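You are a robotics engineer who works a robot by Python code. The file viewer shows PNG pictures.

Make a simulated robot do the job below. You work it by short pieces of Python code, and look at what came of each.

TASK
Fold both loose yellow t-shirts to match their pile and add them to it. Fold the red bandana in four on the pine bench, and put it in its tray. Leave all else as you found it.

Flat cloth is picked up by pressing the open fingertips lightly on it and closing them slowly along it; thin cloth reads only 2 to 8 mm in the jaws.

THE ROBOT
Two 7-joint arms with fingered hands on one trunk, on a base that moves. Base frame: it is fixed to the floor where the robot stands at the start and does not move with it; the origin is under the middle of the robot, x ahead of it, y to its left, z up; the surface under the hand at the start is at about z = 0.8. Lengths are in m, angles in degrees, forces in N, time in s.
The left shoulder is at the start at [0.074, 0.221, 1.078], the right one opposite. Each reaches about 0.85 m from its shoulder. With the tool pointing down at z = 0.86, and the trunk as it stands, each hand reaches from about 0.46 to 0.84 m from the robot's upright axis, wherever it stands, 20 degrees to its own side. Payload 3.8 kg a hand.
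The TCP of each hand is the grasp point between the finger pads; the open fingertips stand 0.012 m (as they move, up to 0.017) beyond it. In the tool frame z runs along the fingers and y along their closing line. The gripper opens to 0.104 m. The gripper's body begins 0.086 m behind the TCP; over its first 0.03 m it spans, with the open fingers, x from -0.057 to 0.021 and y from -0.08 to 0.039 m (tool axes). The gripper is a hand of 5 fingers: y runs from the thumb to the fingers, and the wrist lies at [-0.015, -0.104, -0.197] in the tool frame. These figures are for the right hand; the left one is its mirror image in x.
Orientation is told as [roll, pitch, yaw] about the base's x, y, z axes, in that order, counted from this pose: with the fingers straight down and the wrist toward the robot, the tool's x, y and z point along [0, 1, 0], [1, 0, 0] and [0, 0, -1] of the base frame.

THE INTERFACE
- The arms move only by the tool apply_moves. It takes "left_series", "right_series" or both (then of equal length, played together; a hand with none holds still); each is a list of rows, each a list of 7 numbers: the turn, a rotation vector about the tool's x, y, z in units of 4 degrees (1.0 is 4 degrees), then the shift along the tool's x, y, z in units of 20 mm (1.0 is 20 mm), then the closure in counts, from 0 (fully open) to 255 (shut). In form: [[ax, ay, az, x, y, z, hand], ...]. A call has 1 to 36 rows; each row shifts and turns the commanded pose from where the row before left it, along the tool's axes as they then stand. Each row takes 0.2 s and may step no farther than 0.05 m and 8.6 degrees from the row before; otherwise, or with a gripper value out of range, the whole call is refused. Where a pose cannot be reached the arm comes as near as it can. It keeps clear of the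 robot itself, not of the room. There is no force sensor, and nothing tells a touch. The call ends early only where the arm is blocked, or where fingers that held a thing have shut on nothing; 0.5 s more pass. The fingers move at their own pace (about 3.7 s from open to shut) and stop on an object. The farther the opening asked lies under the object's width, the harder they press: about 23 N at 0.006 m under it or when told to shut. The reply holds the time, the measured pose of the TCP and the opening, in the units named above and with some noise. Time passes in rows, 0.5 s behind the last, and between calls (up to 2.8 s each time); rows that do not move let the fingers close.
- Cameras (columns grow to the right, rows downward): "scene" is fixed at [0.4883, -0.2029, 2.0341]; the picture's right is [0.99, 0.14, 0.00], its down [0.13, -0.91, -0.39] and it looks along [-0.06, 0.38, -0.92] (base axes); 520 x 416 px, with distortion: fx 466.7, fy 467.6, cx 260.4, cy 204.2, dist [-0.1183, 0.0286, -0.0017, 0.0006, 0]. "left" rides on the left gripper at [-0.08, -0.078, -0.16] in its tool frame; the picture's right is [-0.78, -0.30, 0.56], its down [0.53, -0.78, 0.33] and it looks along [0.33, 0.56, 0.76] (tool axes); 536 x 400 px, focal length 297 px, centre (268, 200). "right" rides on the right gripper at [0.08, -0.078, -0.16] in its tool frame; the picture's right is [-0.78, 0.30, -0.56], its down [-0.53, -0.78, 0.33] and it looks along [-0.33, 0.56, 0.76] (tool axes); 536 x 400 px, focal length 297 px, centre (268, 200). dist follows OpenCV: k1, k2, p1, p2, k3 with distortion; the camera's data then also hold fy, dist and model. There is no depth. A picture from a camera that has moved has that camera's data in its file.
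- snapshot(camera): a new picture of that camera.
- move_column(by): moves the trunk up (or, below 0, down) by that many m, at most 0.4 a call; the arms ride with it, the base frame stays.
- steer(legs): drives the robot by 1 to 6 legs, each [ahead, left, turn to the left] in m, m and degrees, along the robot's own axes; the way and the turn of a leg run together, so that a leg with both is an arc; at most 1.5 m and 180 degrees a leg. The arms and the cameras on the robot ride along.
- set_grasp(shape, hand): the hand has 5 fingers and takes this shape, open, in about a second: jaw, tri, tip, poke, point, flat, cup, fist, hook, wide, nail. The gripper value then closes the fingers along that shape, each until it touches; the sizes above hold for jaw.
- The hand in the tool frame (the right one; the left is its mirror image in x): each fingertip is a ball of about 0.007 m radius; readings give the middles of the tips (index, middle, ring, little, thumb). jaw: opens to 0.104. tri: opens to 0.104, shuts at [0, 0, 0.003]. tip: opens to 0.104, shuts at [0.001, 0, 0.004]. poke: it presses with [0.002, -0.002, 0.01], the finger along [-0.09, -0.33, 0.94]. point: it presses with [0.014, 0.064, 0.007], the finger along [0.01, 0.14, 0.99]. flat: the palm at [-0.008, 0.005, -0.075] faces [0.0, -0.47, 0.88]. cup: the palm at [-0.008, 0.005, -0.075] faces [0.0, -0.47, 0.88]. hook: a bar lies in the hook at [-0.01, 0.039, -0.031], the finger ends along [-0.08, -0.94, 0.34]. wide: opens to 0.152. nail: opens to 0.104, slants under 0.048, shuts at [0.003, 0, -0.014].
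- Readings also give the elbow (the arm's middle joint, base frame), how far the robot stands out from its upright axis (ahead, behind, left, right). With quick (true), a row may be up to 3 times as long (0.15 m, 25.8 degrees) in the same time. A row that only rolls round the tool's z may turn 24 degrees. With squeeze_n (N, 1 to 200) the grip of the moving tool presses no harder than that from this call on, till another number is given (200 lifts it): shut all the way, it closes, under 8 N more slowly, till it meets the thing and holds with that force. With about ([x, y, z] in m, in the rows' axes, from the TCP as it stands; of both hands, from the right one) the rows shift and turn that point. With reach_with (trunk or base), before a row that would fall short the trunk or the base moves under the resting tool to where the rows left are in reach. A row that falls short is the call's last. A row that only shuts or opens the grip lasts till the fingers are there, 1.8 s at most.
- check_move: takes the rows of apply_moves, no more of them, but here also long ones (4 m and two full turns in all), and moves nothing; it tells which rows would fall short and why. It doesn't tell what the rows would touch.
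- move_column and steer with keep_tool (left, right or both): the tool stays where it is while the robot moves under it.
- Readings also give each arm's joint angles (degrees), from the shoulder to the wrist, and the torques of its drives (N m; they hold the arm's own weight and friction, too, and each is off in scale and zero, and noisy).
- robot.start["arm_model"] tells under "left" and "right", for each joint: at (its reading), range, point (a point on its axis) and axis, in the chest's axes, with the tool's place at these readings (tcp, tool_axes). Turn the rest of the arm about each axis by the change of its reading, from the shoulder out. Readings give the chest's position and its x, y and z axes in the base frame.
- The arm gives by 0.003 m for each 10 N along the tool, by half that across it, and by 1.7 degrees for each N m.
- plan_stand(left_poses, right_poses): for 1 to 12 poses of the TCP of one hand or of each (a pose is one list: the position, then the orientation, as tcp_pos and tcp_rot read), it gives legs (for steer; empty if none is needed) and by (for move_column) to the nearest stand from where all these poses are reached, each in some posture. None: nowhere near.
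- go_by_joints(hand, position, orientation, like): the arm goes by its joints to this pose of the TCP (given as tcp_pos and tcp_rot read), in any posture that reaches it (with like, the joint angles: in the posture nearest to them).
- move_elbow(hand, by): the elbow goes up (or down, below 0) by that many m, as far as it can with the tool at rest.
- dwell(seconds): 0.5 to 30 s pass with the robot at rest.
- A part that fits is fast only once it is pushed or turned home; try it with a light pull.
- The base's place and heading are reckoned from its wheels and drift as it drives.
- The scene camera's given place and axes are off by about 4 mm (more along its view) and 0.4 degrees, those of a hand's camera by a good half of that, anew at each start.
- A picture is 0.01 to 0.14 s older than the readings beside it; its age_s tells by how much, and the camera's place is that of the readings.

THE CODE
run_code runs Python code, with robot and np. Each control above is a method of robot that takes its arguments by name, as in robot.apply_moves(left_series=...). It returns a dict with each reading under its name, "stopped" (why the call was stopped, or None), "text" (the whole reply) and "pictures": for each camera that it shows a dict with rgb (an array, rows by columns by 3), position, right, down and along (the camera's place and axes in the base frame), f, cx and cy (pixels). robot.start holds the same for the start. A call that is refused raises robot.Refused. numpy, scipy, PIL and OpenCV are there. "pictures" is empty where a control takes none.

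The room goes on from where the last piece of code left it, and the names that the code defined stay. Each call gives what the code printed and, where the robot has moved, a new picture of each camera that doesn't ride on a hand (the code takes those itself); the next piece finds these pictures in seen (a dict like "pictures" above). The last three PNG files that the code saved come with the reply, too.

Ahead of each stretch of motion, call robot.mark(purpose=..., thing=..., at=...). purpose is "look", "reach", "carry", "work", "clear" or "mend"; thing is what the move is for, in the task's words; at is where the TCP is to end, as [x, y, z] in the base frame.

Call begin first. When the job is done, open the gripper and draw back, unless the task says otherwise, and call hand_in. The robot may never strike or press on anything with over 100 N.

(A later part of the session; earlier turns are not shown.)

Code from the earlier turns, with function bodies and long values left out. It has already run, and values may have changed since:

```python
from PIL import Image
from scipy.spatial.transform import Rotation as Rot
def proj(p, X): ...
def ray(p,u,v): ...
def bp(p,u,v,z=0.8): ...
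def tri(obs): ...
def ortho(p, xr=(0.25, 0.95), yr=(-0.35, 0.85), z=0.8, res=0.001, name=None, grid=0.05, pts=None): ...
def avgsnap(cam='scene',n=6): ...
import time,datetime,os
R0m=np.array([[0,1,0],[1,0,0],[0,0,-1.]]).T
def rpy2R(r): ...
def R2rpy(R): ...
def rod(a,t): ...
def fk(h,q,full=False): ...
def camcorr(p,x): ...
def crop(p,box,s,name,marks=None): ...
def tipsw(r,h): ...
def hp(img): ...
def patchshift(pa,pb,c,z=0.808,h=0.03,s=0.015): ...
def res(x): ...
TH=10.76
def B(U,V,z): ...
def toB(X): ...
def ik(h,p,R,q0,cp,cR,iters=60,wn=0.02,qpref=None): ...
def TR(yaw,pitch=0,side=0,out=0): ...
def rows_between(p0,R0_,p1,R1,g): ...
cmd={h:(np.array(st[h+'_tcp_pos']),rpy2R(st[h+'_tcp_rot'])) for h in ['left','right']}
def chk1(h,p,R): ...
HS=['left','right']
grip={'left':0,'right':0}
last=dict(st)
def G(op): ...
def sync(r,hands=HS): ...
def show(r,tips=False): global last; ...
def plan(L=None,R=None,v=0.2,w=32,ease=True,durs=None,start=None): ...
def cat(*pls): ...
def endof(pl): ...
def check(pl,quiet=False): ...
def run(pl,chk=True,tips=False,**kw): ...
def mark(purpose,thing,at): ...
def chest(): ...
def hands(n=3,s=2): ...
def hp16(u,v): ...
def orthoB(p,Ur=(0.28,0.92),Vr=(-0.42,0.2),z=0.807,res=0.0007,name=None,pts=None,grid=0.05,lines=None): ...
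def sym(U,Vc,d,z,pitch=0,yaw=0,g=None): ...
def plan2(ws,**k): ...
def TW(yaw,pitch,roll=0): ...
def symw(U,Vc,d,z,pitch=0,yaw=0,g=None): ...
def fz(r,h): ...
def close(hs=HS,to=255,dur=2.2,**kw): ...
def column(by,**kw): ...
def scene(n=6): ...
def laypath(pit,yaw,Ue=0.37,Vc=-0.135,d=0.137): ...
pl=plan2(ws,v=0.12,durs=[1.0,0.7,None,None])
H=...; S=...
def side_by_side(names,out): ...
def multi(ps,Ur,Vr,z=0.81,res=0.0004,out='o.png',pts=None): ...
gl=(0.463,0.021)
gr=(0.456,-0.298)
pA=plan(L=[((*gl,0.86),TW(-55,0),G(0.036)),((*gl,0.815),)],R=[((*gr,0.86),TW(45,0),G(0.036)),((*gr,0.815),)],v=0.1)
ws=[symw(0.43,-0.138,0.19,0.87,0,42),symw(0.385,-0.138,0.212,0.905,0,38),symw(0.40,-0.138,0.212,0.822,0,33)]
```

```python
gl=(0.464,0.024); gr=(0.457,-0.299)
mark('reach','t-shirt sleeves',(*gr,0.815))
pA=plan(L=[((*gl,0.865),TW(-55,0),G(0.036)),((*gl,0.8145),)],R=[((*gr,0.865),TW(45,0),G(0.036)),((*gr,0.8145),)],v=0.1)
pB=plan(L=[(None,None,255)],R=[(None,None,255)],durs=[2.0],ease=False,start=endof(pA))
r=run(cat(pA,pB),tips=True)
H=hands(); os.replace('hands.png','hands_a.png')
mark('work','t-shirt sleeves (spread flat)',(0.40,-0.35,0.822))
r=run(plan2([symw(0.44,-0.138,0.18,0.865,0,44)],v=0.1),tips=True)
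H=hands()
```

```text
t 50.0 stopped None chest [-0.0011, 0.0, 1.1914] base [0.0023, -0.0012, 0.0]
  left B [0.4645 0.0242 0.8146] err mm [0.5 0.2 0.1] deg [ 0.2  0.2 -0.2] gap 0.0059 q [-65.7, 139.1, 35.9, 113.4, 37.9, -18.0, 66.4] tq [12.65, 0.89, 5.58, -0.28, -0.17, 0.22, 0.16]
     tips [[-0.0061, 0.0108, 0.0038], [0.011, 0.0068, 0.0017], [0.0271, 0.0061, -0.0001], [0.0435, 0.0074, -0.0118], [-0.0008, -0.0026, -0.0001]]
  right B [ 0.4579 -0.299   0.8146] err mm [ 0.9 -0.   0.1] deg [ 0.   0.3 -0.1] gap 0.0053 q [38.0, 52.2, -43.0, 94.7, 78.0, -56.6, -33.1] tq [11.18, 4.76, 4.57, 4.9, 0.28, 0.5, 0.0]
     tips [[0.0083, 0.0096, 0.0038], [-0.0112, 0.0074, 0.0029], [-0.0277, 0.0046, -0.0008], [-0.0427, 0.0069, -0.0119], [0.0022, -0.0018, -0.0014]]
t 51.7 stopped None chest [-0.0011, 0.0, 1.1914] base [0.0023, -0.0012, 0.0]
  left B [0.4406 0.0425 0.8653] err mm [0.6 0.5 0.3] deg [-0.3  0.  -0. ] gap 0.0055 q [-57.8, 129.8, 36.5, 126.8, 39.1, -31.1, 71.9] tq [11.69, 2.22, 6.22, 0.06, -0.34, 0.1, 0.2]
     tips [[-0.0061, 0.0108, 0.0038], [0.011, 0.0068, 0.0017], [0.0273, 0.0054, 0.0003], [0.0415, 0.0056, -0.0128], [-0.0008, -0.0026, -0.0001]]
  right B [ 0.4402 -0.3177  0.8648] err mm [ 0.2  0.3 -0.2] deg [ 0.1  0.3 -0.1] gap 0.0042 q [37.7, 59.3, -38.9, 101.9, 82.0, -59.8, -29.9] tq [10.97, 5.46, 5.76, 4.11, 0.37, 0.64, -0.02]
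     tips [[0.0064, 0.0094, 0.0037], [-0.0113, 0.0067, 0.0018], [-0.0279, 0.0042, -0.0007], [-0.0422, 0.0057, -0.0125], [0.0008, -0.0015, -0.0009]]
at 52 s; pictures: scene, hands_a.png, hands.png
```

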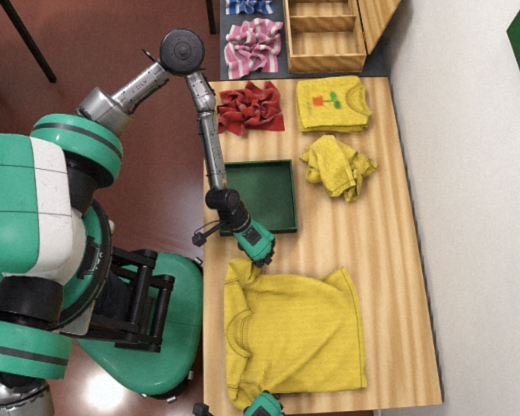

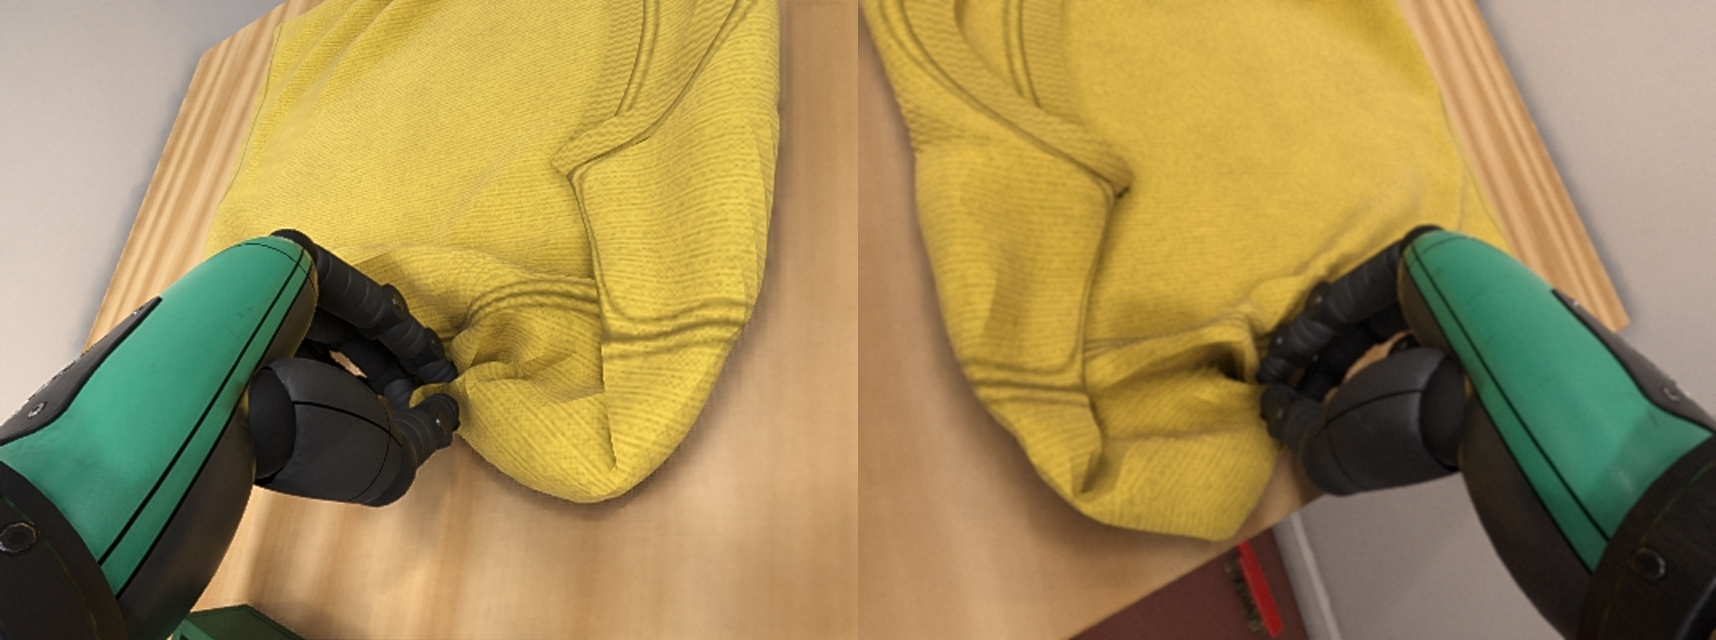

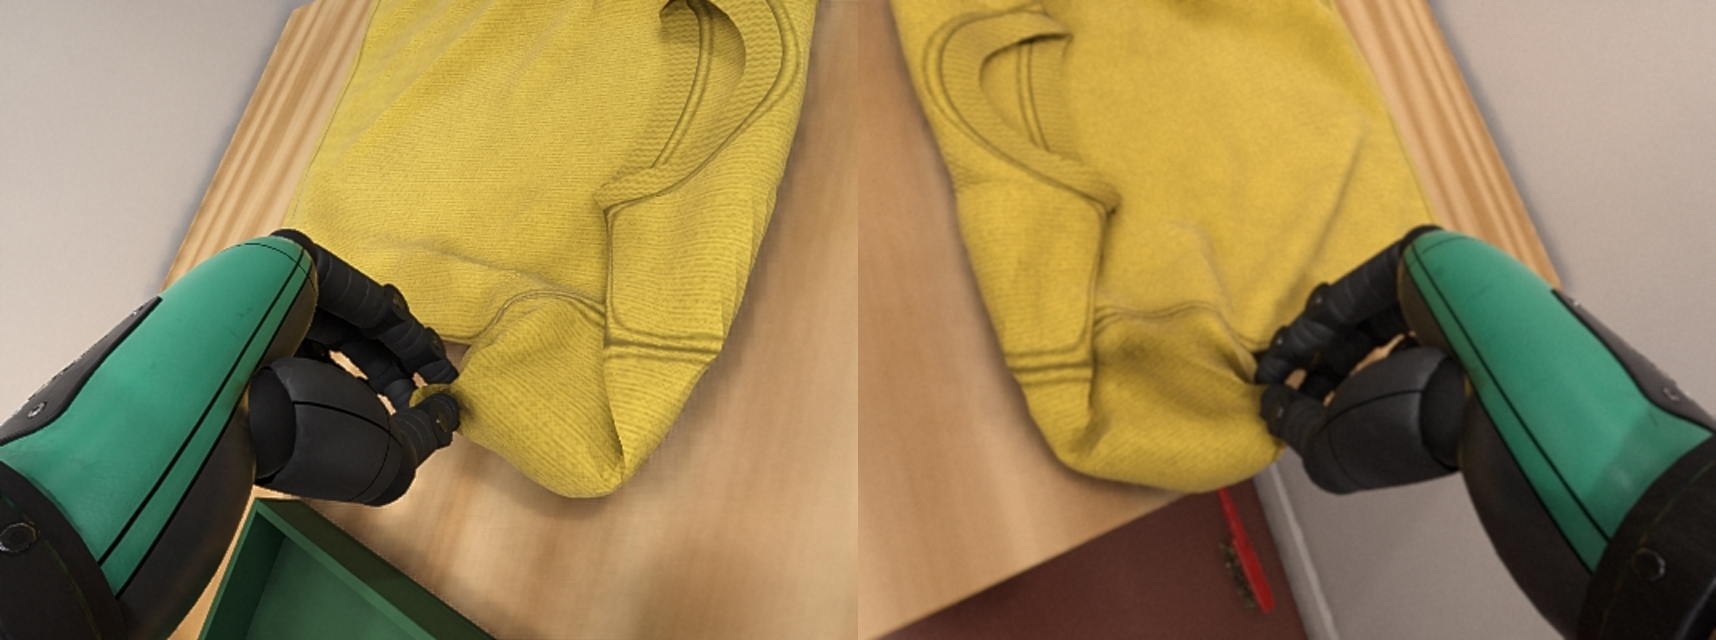

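```python
r=run(plan2([symw(0.395,-0.138,0.202,0.93,0,40)],v=0.1),tips=True)
S=scene(); crop(S,(180,220,400,416),5,'c.png'); H=hands()
```

```text
t 53.9 stopped None chest [-0.0011, 0.0, 1.1915] base [0.0023, -0.0012, 0.0]
  left B [0.3961 0.0641 0.9302] err mm [1.1 0.1 0.2] deg [-0.3 -0.1  0.1] gap 0.0055 q [-40.1, 120.0, 30.7, 141.7, 49.1, -39.6, 67.5] tq [8.73, 4.19, 5.64, -0.38, -0.3, 0.28, 0.12]
     tips [[-0.0061, 0.0108, 0.0038], [0.011, 0.0068, 0.0017], [0.0273, 0.0054, 0.0003], [0.0415, 0.0056, -0.0128], [-0.0008, -0.0026, -0.0001]]
  right B [ 0.3953 -0.3402  0.9299] err mm [ 0.3 -0.2 -0.1] deg [-0.1 -0.1  0.2] gap 0.0042 q [34.3, 75.4, -33.0, 114.6, 90.2, -57.2, -22.4] tq [9.83, 6.52, 5.63, 2.46, 0.09, 0.68, 0.03]
     tips [[0.0075, 0.0096, 0.0046], [-0.0113, 0.0067, 0.0018], [-0.028, 0.0025, 0.0006], [-0.0411, 0.0051, -0.0119], [0.0017, -0.001, -0.0007]]
at 54 s; pictures: scene, c.png, hands.png
```

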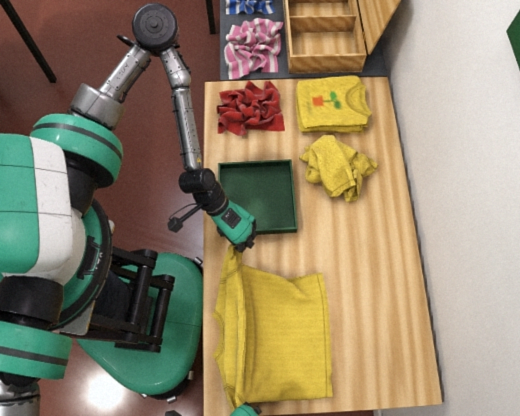

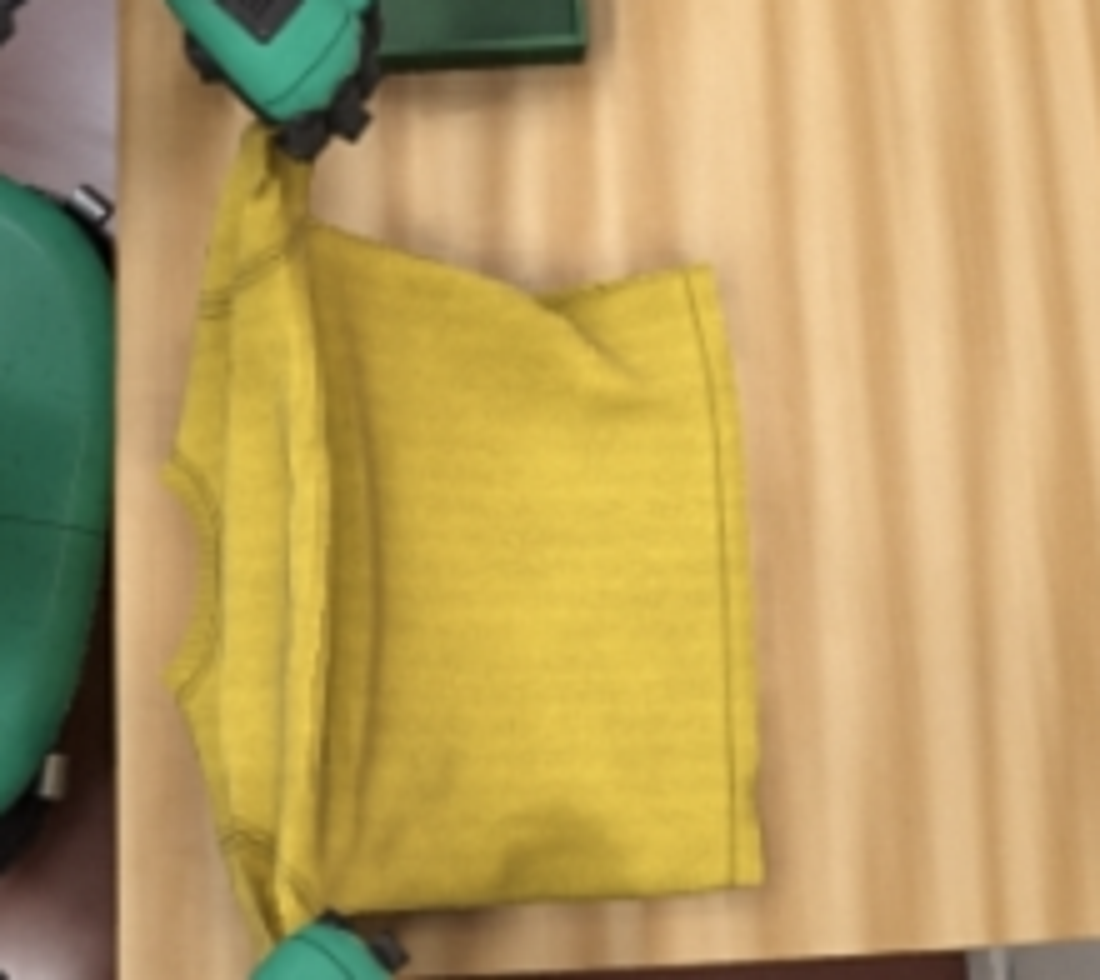

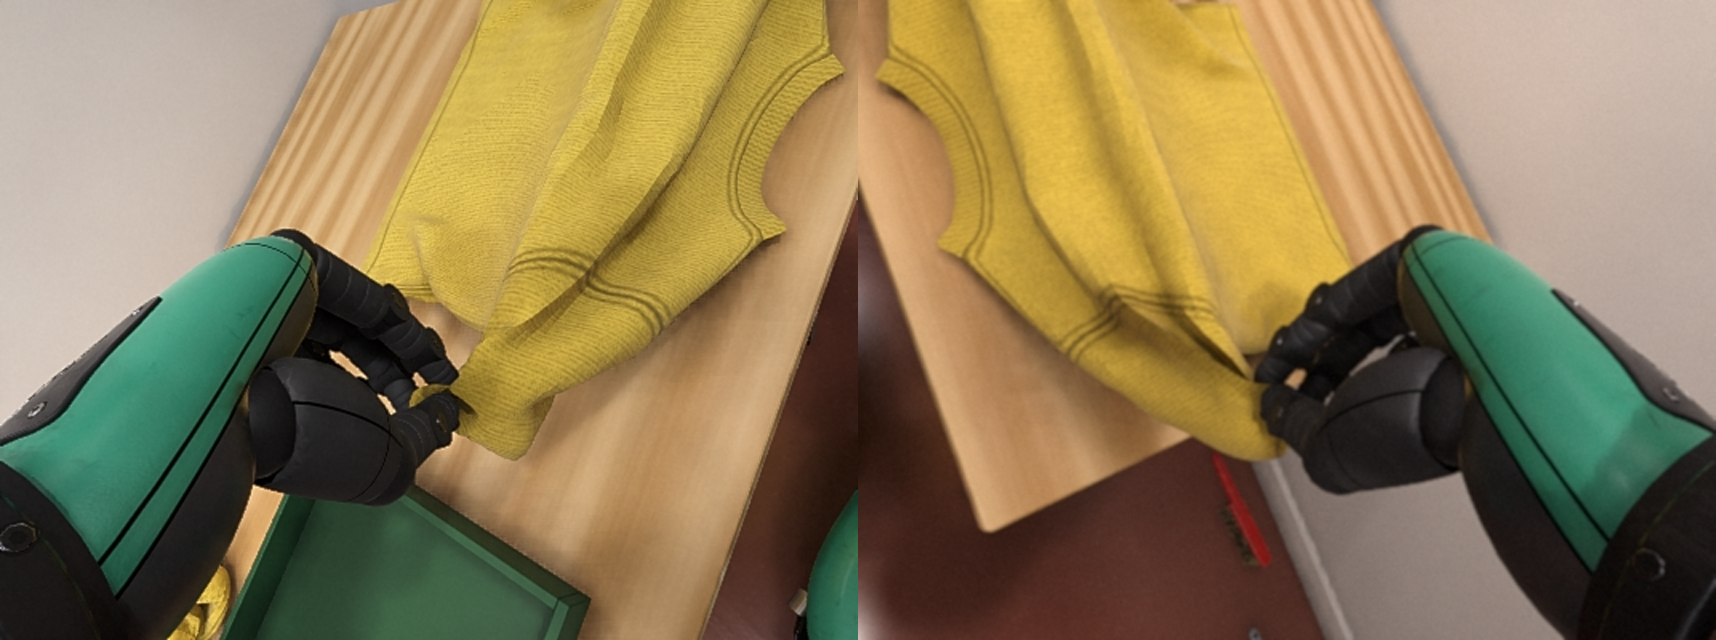

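```python
p1=plan2([symw(0.42,-0.138,0.206,0.87,0,38),symw(0.445,-0.138,0.207,0.818,0,35)],v=0.1)
p2=plan2([symw(0.445,-0.138,0.207,0.818,0,35,G(0.04)),symw(0.45,-0.138,0.215,0.90,0,35,G(0.04))],v=0.12,durs=[1.4,None],start=endof(p1))
check(cat(p1,p2)); r=run(p1); mark('clear','t-shirt sleeves',(0.45,-0.353,0.90)); r=run(p2)
S=scene(); orthoB(S,(0.22,0.85),name='o.png',z=0.803); H=hands()
```

```text
check 22 rows: every row is in reach
t 56.5 stopped None chest [-0.0011, -0.0001, 1.1916] base [0.0023, -0.0012, 0.0]
  left B [0.4458 0.0689 0.8184] err mm [ 0.8 -0.1  0.4] deg [0.2 0.  0.2] gap 0.0055 q [-62.0, 132.6, 31.1, 124.1, 23.3, -33.6, 92.5] tq [10.99, 1.19, 5.67, 0.12, -0.43, -0.17, 0.19]
  right B [ 0.4456 -0.3453  0.818 ] err mm [ 0.6 -0.3  0. ] deg [ 0.1 -0.2 -0. ] gap 0.0042 q [34.0, 59.5, -40.7, 97.9, 76.8, -51.4, -24.8] tq [10.4, 5.59, 5.08, 4.26, 0.1, 0.83, -0.04]
t 61.9 stopped None chest [-0.0006, -0.0001, 1.1909] base [0.0023, -0.0012, 0.0]
  left B [0.4505 0.077  0.9005] err mm [0.5 0.  0.5] deg [ 0.1 -0.1  0.2] gap 0.0381 q [-39.3, 133.7, 22.0, 130.8, 41.6, -28.5, 83.7] tq [10.46, 3.83, 5.21, -1.16, -0.3, 0.05, 0.16]
  right B [ 0.4512 -0.3533  0.9   ] err mm [ 1.2 -0.3  0. ] deg [-0.1  0.1 -0. ] gap 0.0376 q [39.9, 62.9, -36.5, 102.2, 81.4, -60.3, -21.6] tq [11.52, 6.16, 5.86, 4.28, 0.24, 0.66, 0.06]
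at 62 s; pictures: scene, o.png, hands.png
```

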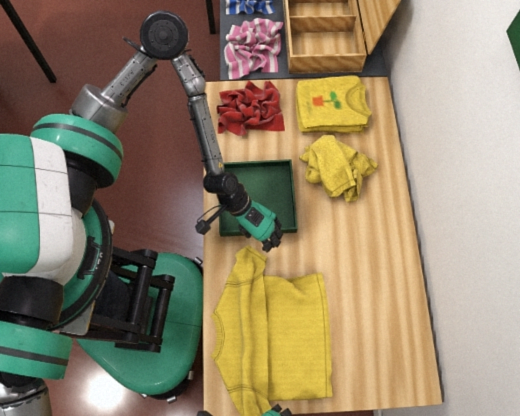

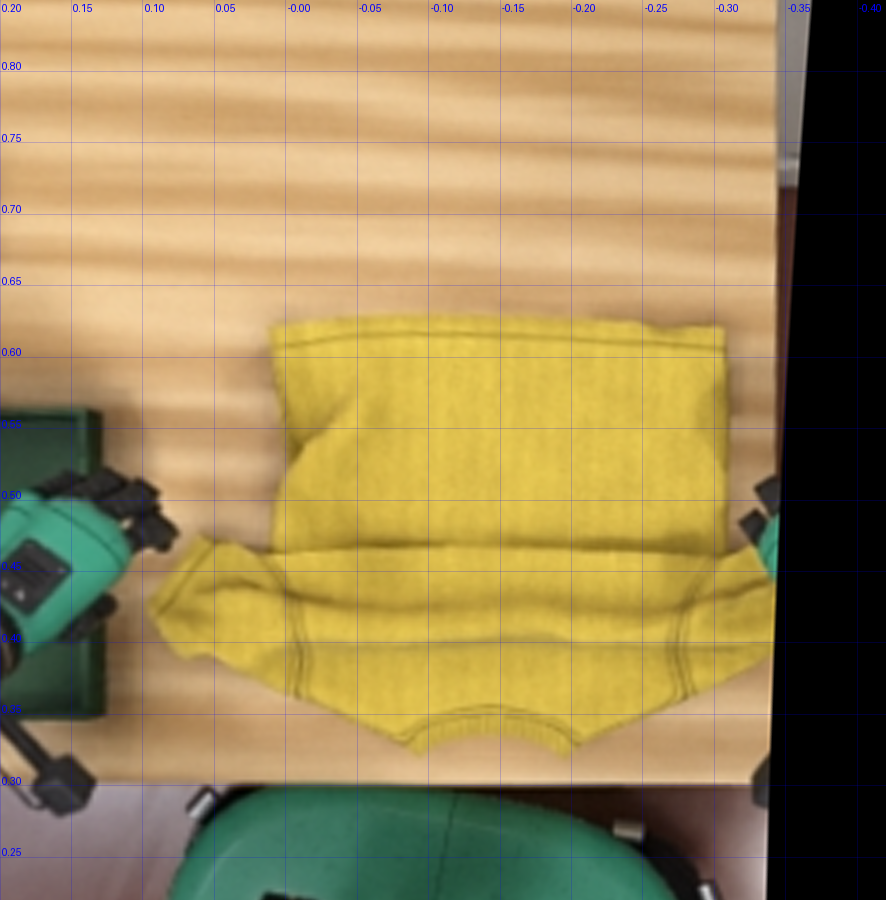

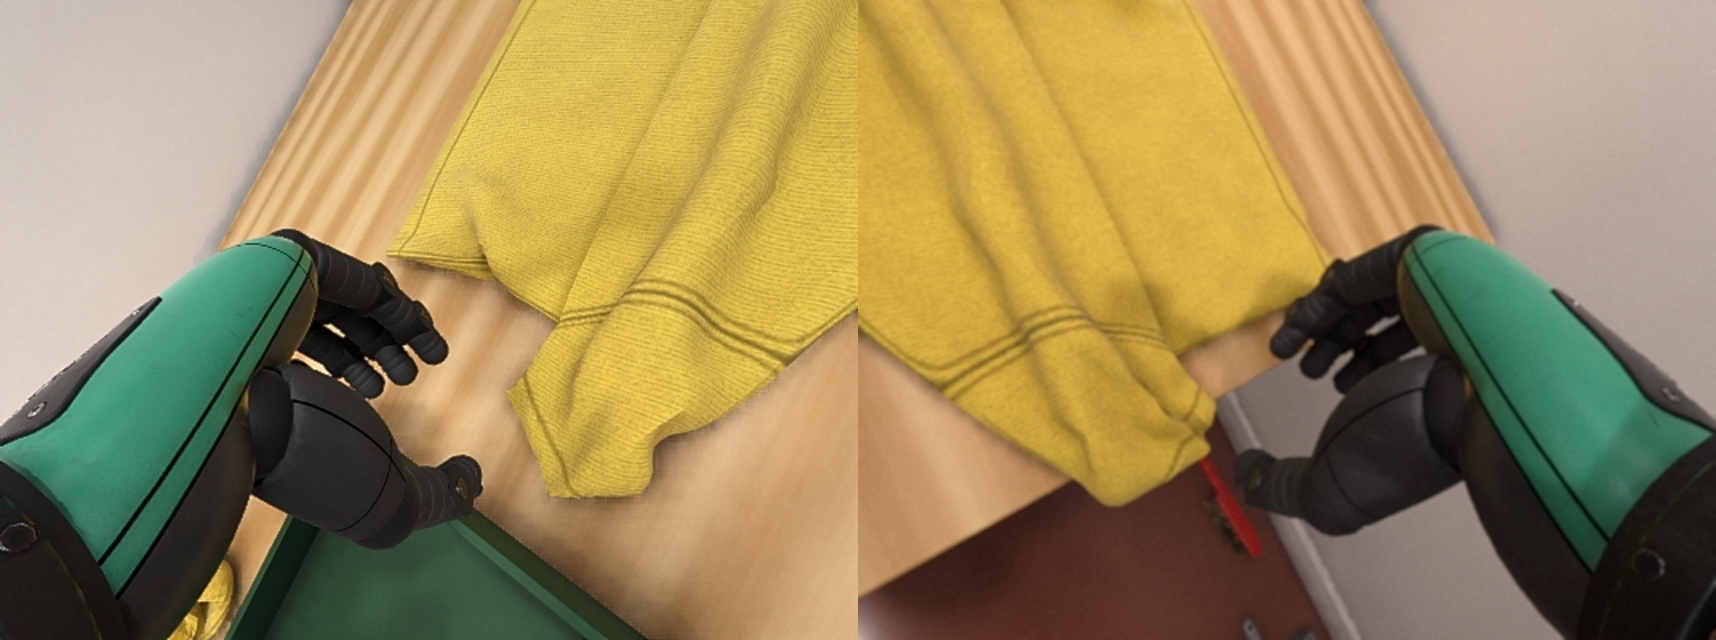

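```python
q0=np.array(last['left_joint angles'])
for tgt,yaw in [((0.58,0.25,0.98),-30),((0.55,0.12,0.98),-30),((0.5,0.3,1.0),-40)]:
  for like in ([60,50,-50,100,60,-70,20],[30,70,-30,110,70,-60,20]):
    q1,e=ik('left',B(*tgt),TW(yaw,0),like,*chest()); print(tgt,np.round(q1),round(e,4))
    print(np.round([toB(chest()[0]+chest()[1]@fk('left',q0+(q1-q0)*s)[0]) for s in np.linspace(0,1,7)],2).tolist())
```

```text
(0.58, 0.25, 0.98) [ 50.  76. -40. 104.  79. -60.   4.] 0.0002
[[0.45, 0.08, 0.9], [0.53, 0.18, 0.95], [0.56, 0.27, 0.99], [0.57, 0.32, 0.99], [0.57, 0.34, 0.99], [0.57, 0.31, 0.98], [0.58, 0.25, 0.98]]
(0.58, 0.25, 0.98) [ 39.  72. -26. 104.  75. -65.   2.] 0.0
[[0.45, 0.08, 0.9], [0.53, 0.17, 0.95], [0.56, 0.26, 0.99], [0.57, 0.31, 1.0], [0.57, 0.33, 0.99], [0.57, 0.31, 0.98], [0.58, 0.25, 0.98]]
(0.55, 0.12, 0.98) [ 56.  62. -46. 114.  62. -70.  25.] 0.0002
[[0.45, 0.08, 0.9], [0.52, 0.18, 0.95], [0.55, 0.26, 0.98], [0.55, 0.29, 0.97], [0.55, 0.27, 0.96], [0.55, 0.2, 0.96], [0.55, 0.12, 0.98]]
(0.55, 0.12, 0.98) [ 47.  56. -34. 114.  58. -76.  22.] 0.0
[[0.45, 0.08, 0.9], [0.52, 0.18, 0.95], [0.55, 0.25, 0.98], [0.55, 0.29, 0.98], [0.55, 0.27, 0.96], [0.56, 0.21, 0.96], [0.55, 0.12, 0.98]]
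(0.5, 0.3, 1.0) [ 43. 103. -42. 114. 109. -47. -19.] 0.0
[[0.45, 0.08, 0.9], [0.5, 0.16, 0.93], [0.52, 0.24, 0.96], [0.52, 0.29, 0.98], [0.51, 0.32, 0.99], [0.5, 0.32, 0.99], [0.5, 0.3, 1.0]]
(0.5, 0.3, 1.0) [ 28. 108. -31. 114. 116. -41. -22.] 0.0
[[0.45, 0.08, 0.9], [0.49, 0.15, 0.93], [0.51, 0.22, 0.95], [0.51, 0.27, 0.97], [0.51, 0.3, 0.98], [0.5, 0.31, 0.99], [0.5, 0.3, 1.0]]
at 62 s; pictures: none, as the robot has not moved
```

```python
def gbj(h,p,R,like):
    q,e=ik(h,p,R,like,*chest())
    r=robot.go_by_joints(hand=h,position=[float(x) for x in p],orientation=[float(x) for x in R2rpy(R)],like=[float(x) for x in q])
    cmd[h]=(np.array(p,float),R); show(r); return r
def basepose(r):
    x,y,a=r['robot x, y, heading']; return np.array([x,y,0]),Rot.from_euler('z',a,degrees=True).as_matrix()
def steer(legs,**kw):
    t0,Ra=basepose(last); r=robot.steer(legs=[[float(x) for x in l] for l in legs],**kw); t1,Rb=basepose(r)
    for h in HS:
        if kw.get('keep_tool') not in (h,'both'):
            cmd[h]=(t1+Rb@Ra.T@(cmd[h][0]-t0),Rb@Ra.T@cmd[h][1])
    show(r); print('base in bench frame',np.round(toB(t1),4),r['robot x, y, heading'][2]-TH); return r
mark('reach','t-shirt hem',(0.59,-0.01,0.81))
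r=gbj('left',np.array([0.55,0.15,0.93]),Rot.from_euler('z',-15,degrees=True).as_matrix()@R0m,[45,55,-35,110,60,-70,20])
r=steer([[0.021,-0.1376,TH]])
r=column(-0.10,keep_tool='both')
S=scene(); H=hands(); multi([S,H['left'],H['right']],(0.28,0.92),(-0.4,0.2),z=0.803,res=0.001)
```

```text
t 65.3 stopped None chest [-0.0008, 0.0, 1.1912] base [0.0023, -0.0012, 0.0]
  left B [0.5691 0.0445 0.9296] err mm [ 0.8 -0.1 -0.4] deg [ 0.   0.3 -0.1] gap 0.0381 q [50.0, 41.7, -43.8, 106.4, 41.8, -76.5, 30.2] tq [12.58, 3.03, 7.0, 4.01, -0.29, 0.69, 0.21]
  right B [ 0.4513 -0.3534  0.9001] err mm [ 1.3 -0.4  0.1] deg [-0.1  0.1 -0. ] gap 0.0376 q [39.9, 62.8, -36.5, 102.1, 81.4, -60.3, -21.7] tq [11.3, 6.08, 5.65, 4.06, 0.22, 0.78, 0.0]
t 67.4 stopped None chest [0.034, -0.1382, 1.1912] base [0.0315, -0.1384, 10.8]
  left B [0.5595 0.0064 0.9294] err mm [ 6.8 -3.3 -0.6] deg [-0.1  0.2  0.1] gap 0.0381 q [49.9, 41.8, -43.7, 106.4, 41.8, -76.5, 30.3] tq [13.07, 2.65, 6.85, 3.75, -0.32, 0.64, 0.17]
  right B [ 0.517  -0.4065  0.9003] err mm [ 6.  -3.4  0.3] deg [-0.1 -0.   0.2] gap 0.0376 q [39.9, 62.8, -36.5, 102.1, 81.4, -60.3, -21.7] tq [11.02, 6.07, 5.71, 4.04, 0.16, 0.78, 0.03]
base in bench frame [ 0.0051 -0.1418  0.    ] 0.040000000000000924
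t 69.6 stopped None chest [0.0698, -0.1322, 1.0865] base [0.0314, -0.1383, 10.8]
  left B [0.5598 0.0065 0.9309] err mm [ 7.1 -3.2  0.9] deg [-0.1  0.3  0.2] gap 0.0381 q [64.9, 41.9, -36.3, 115.2, 49.7, -93.1, 32.3] tq [12.38, 2.08, 5.97, 2.33, -0.46, 0.66, 0.12]
  right B [ 0.5172 -0.4071  0.901 ] err mm [ 6.2 -4.   1. ] deg [-0.1 -0.   0.2] gap 0.0376 q [51.1, 69.8, -27.2, 112.6, 88.5, -71.4, -13.9] tq [9.74, 5.52, 5.29, 2.37, 0.05, 0.87, -0.03]
[[0.9581, 0.1794, -0.2234], [-0.1841, 0.9829, 0.0001], [0.2196, 0.0411, 0.9747]] [-0.163, 0.293]
at 70 s; pictures: scene, hands.png, o.png
```

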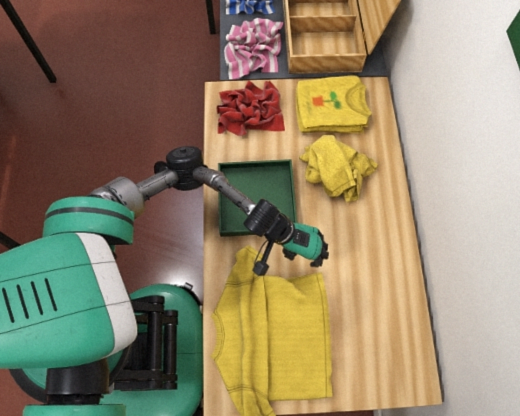

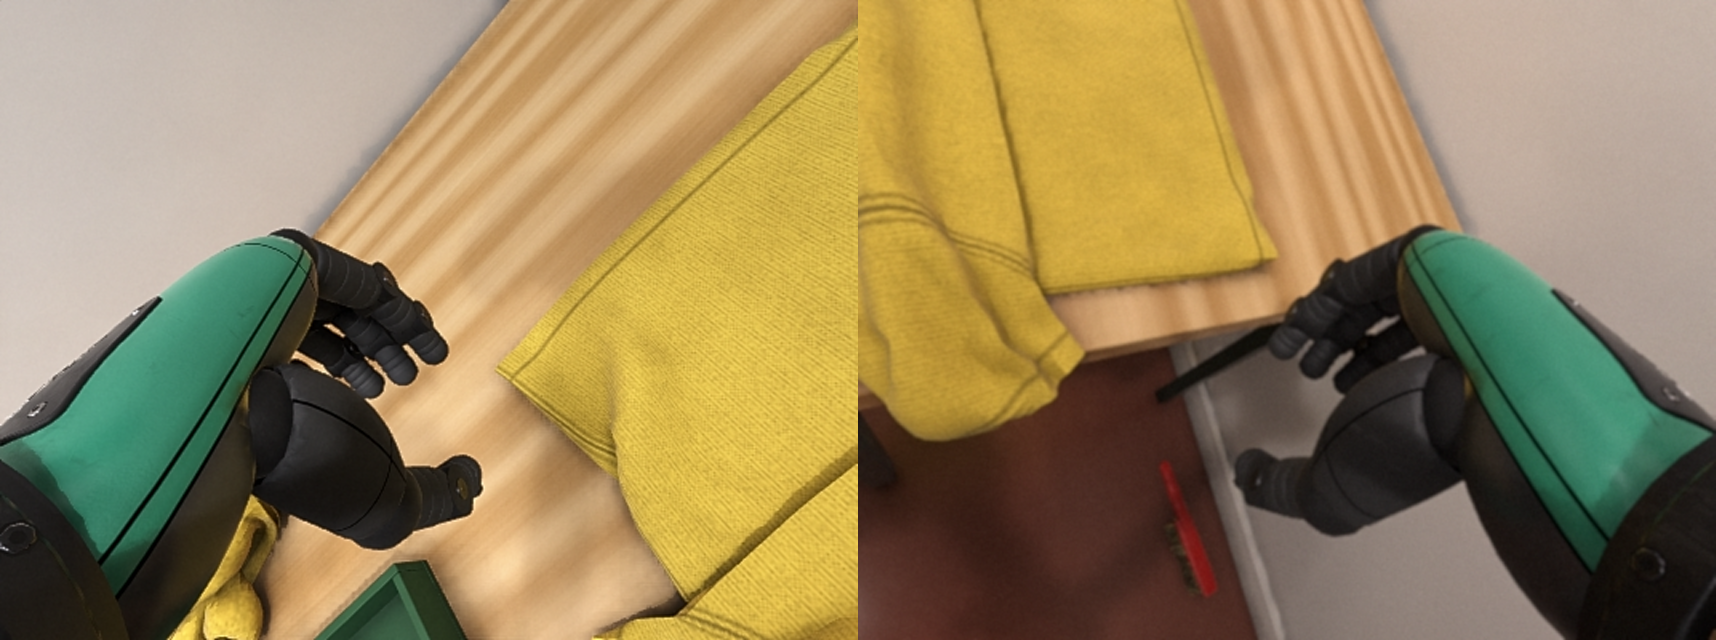

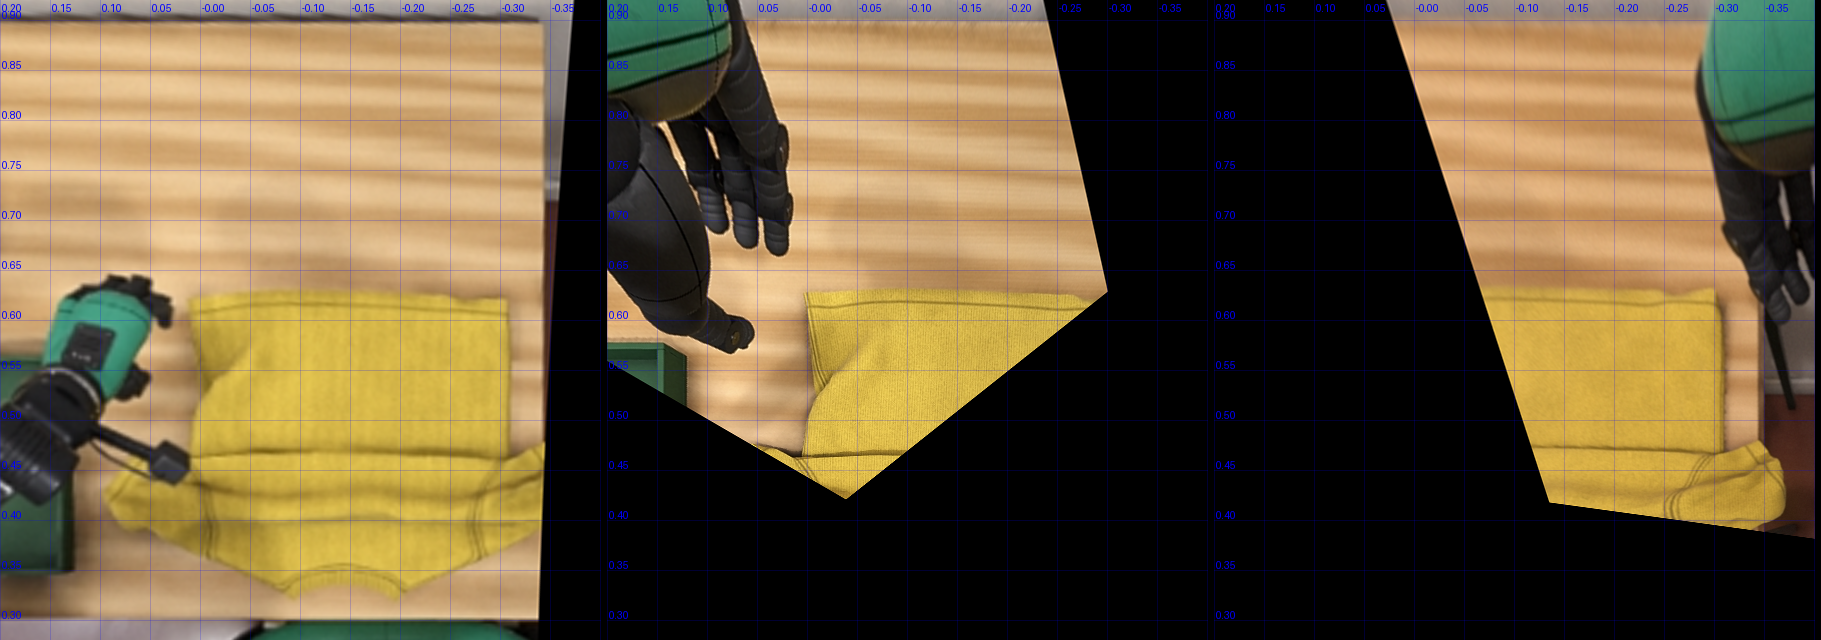

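```python
def resync(hs=HS):
    for h in hs:
        r=robot.check_move(**{h+'_series':[[0,0,0,0,0,0,grip[h]]]})
        tp=np.array([v for k,v in r.items() if k.startswith(h+' fingertips')][0])
        R=rpy2R(last[h+'_tcp_rot'])
        if np.degrees(Rot.from_matrix(R.T@cmd[h][1]).magnitude())<0.6: R=cmd[h][1]
        p=(tp-np.array(last[h+'_fingertips'])@R.T).mean(0)
        print('resync',h,np.round(1000*toB(p-cmd[h][0]),1),'vs measured',np.round(1000*toB(p-np.array(last[h+'_tcp_pos'])),1)); cmd[h]=(p,R)
resync()
ZP=0.8105
gl=(0.595,-0.016); gr=(0.594,-0.283)
mark('reach','t-shirt hem corners',(*gr,ZP))
pA=plan(L=[((*gl,0.86),TW(-15,0),G(0.04)),((*gl,ZP),)],R=[((*gr,0.86),TW(15,0),G(0.04)),((*gr,ZP),)],v=0.15,durs=[None,0.7])
pB=plan(L=[(None,None,255)],R=[(None,None,255)],durs=[2.0],ease=False,start=endof(pA))
pC=plan2([symw(0.64,-0.145,0.138,0.86,0,15),symw(0.71,-0.14,0.141,0.86,0,15),symw(0.745,-0.138,0.142,0.825,0,15)],v=0.1,start=endof(pB))
check(cat(pA,pB,pC))
r=run(cat(pA,pB),tips=True)
H=hands(); os.replace('hands.png','hands_a.png')
mark('work','t-shirt (pull flat)',(0.745,-0.28,0.825))
r=run(pC,tips=True)
S=scene(); orthoB(S,(0.22,0.85),name='o.png',z=0.803); H=hands()
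```

```text
resync left [ 6.9 -3.8 -0.2] vs measured [-0.1 -0.5 -1.1]
resync right [ 6.1 -3.9  0.1] vs measured [-0.1  0.2 -0.9]
check 34 rows: every row is in reach
t 75.0 stopped None chest [0.0689, -0.1322, 1.0865] base [0.0314, -0.1383, 10.8]
  left B [ 0.5952 -0.0155  0.8135] err mm [0.2 0.5 3. ] deg [-0.4  0.1 -0. ] gap 0.0066 q [56.0, 37.6, -43.6, 105.6, 38.0, -77.6, 31.0] tq [10.62, 2.24, 4.35, 2.91, -0.06, -0.12, 0.08]
     tips [[-0.0057, 0.0103, 0.0028], [0.0113, 0.0103, 0.0039], [0.0268, 0.0059, 0.001], [0.043, 0.009, -0.0114], [-0.0018, -0.0023, 0.0]]
  right B [ 0.5939 -0.2827  0.8124] err mm [-0.1  0.3  1.9] deg [-0.4  0.1  0.1] gap 0.0066 q [58.5, 41.6, -47.2, 105.8, 41.5, -74.6, 32.4] tq [12.07, 2.03, 3.78, 4.29, -0.34, 0.38, -0.02]
     tips [[0.0063, 0.0109, 0.0046], [-0.0101, 0.0096, 0.003], [-0.0283, 0.0053, -0.0005], [-0.0428, 0.0081, -0.012], [0.0013, -0.0039, 0.0]]
t 77.8 stopped None chest [0.0694, -0.1321, 1.0867] base [0.0314, -0.1383, 10.8]
  left B [0.7454 0.0042 0.8256] err mm [0.4 0.2 0.6] deg [-0.1  0.2  0.2] gap 0.0011 q [75.0, 19.5, -43.6, 59.3, 42.2, -66.9, 9.1] tq [17.08, 1.11, 4.67, 4.89, -0.36, 0.75, 0.19]
     tips [[-0.0048, 0.0102, 0.0037], [0.0121, 0.006, 0.003], [0.0269, 0.0021, 0.001], [0.0425, 0.0039, -0.0125], [-0.0012, -0.002, 0.0002]]
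  right B [ 0.7451 -0.2802  0.8257] err mm [ 0.1 -0.2  0.7] deg [-0.2  0.1  0.1] gap 0.0018 q [77.3, 19.8, -48.7, 58.7, 45.1, -65.1, 11.7] tq [18.05, 0.32, 3.15, 6.06, -0.46, 0.84, 0.02]
     tips [[0.0102, 0.0096, 0.0036], [-0.0103, 0.0089, 0.0037], [-0.0286, 0.0034, 0.0011], [-0.0433, 0.0049, -0.0124], [0.0017, -0.0021, -0.0001]]
at 80 s; pictures: scene, hands_a.png, o.png, hands.png
```

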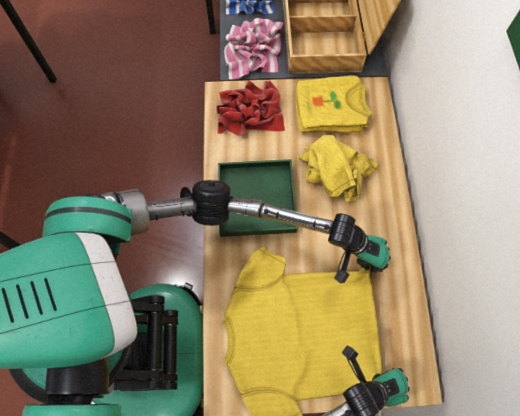

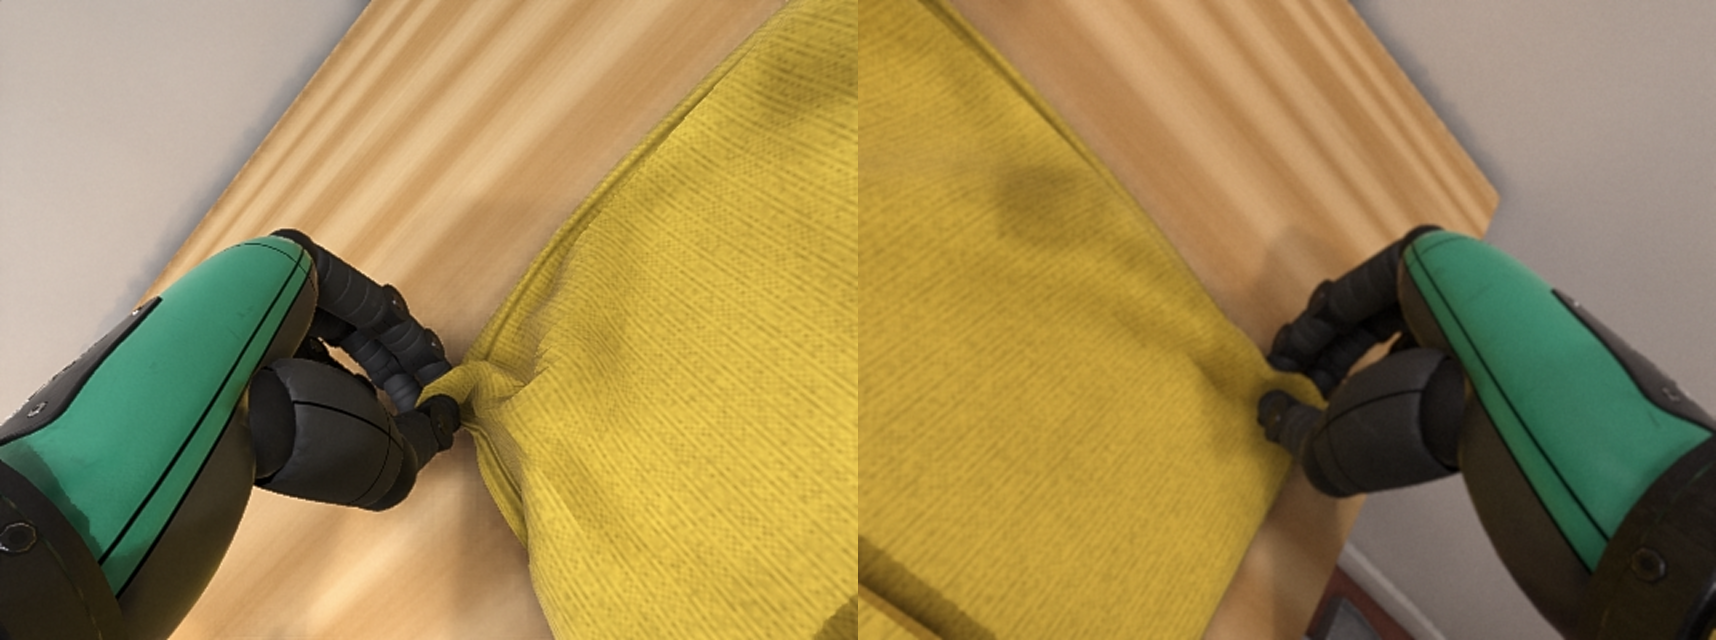

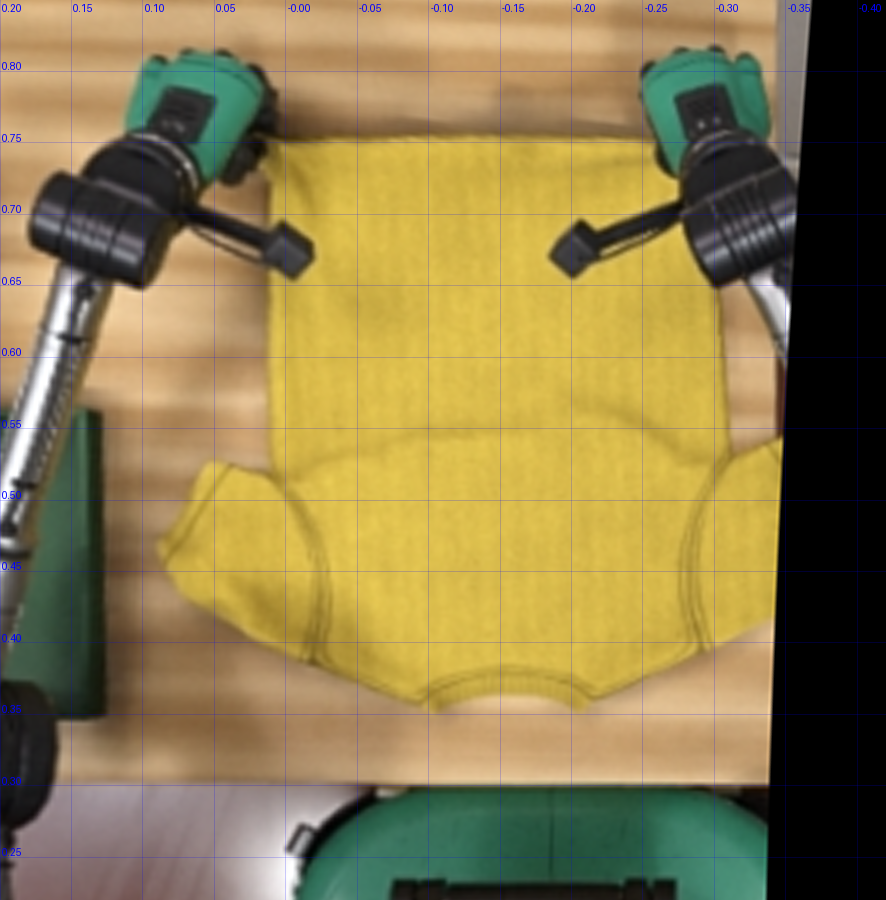

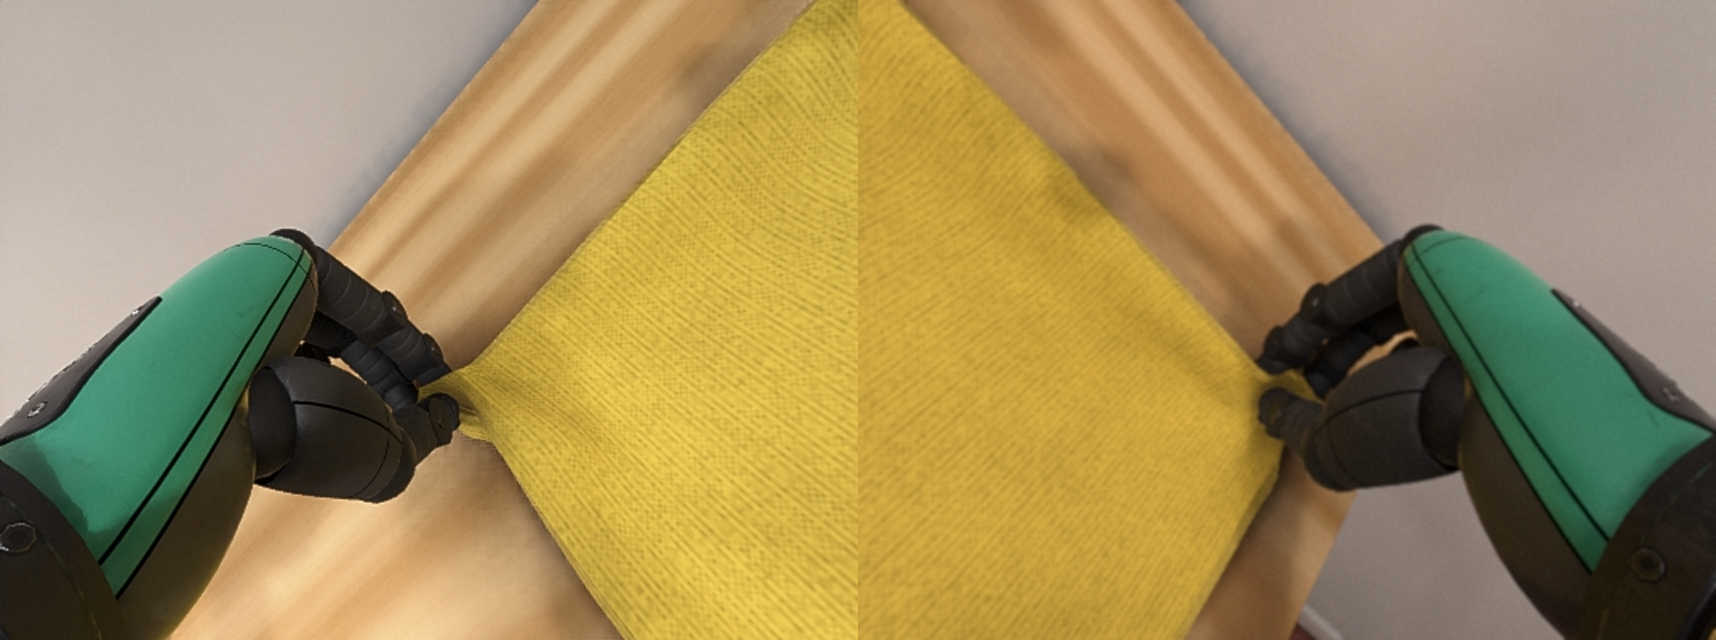

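```python
p1=plan(R=[((0.748,-0.282,0.816),None,255),((0.748,-0.282,0.816),None,G(0.04)),((0.73,-0.275,0.87),)],v=0.12,durs=[None,1.3,None])
p2=plan(R=[((0.58,-0.12,0.90),TW(40,0)),((0.468,0.048,0.865),TW(58,0))],v=0.2,start=endof(p1))
check(cat(p1,p2))
mark('clear','t-shirt hem corner',(0.73,-0.275,0.87)); r=run(p1)
mark('reach','t-shirt left sleeve',(0.468,0.05,ZP)); r=run(p2)
S=scene(); H=hands(); multi([S,H['right']],(0.3,0.8),(-0.36,0.16),z=0.805,res=0.0006)
```

```text
check 26 rows: every row is in reach
t 87.6 stopped None chest [0.0696, -0.132, 1.0867] base [0.0314, -0.1383, 10.8]
  left B [0.7453 0.0044 0.8254] err mm [0.3 0.4 0.4] deg [-0.1  0.2  0.1] gap 0.0011 q [75.0, 19.5, -43.6, 59.4, 42.1, -66.8, 9.1] tq [17.63, 0.34, 4.67, 4.99, -0.12, 0.67, 0.17]
  right B [ 0.7298 -0.2754  0.8705] err mm [-0.2 -0.4  0.5] deg [-0.   0.1  0.1] gap 0.0378 q [78.8, 21.7, -47.3, 65.9, 45.3, -72.2, 14.7] tq [17.44, -0.5, 3.45, 5.52, -0.26, 0.75, 0.0]
t 91.1 stopped None chest [0.0697, -0.132, 1.0862] base [0.0314, -0.1383, 10.8]
  left B [0.7453 0.0043 0.8256] err mm [0.3 0.3 0.6] deg [-0.1  0.2  0.1] gap 0.0011 q [75.0, 19.5, -43.6, 59.5, 42.1, -66.9, 9.2] tq [17.31, 0.81, 4.75, 4.91, -0.11, 0.69, 0.14]
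  right B [0.4689 0.0485 0.866 ] err mm [0.9 0.5 1. ] deg [-0.1 -0.1  0.3] gap 0.0381 q [73.3, 1.1, -64.1, 94.0, 46.3, -79.1, 19.8] tq [13.07, -3.62, 4.76, 5.48, -0.35, 0.85, 0.03]
at 91 s; pictures: scene, hands.png, o.png
```

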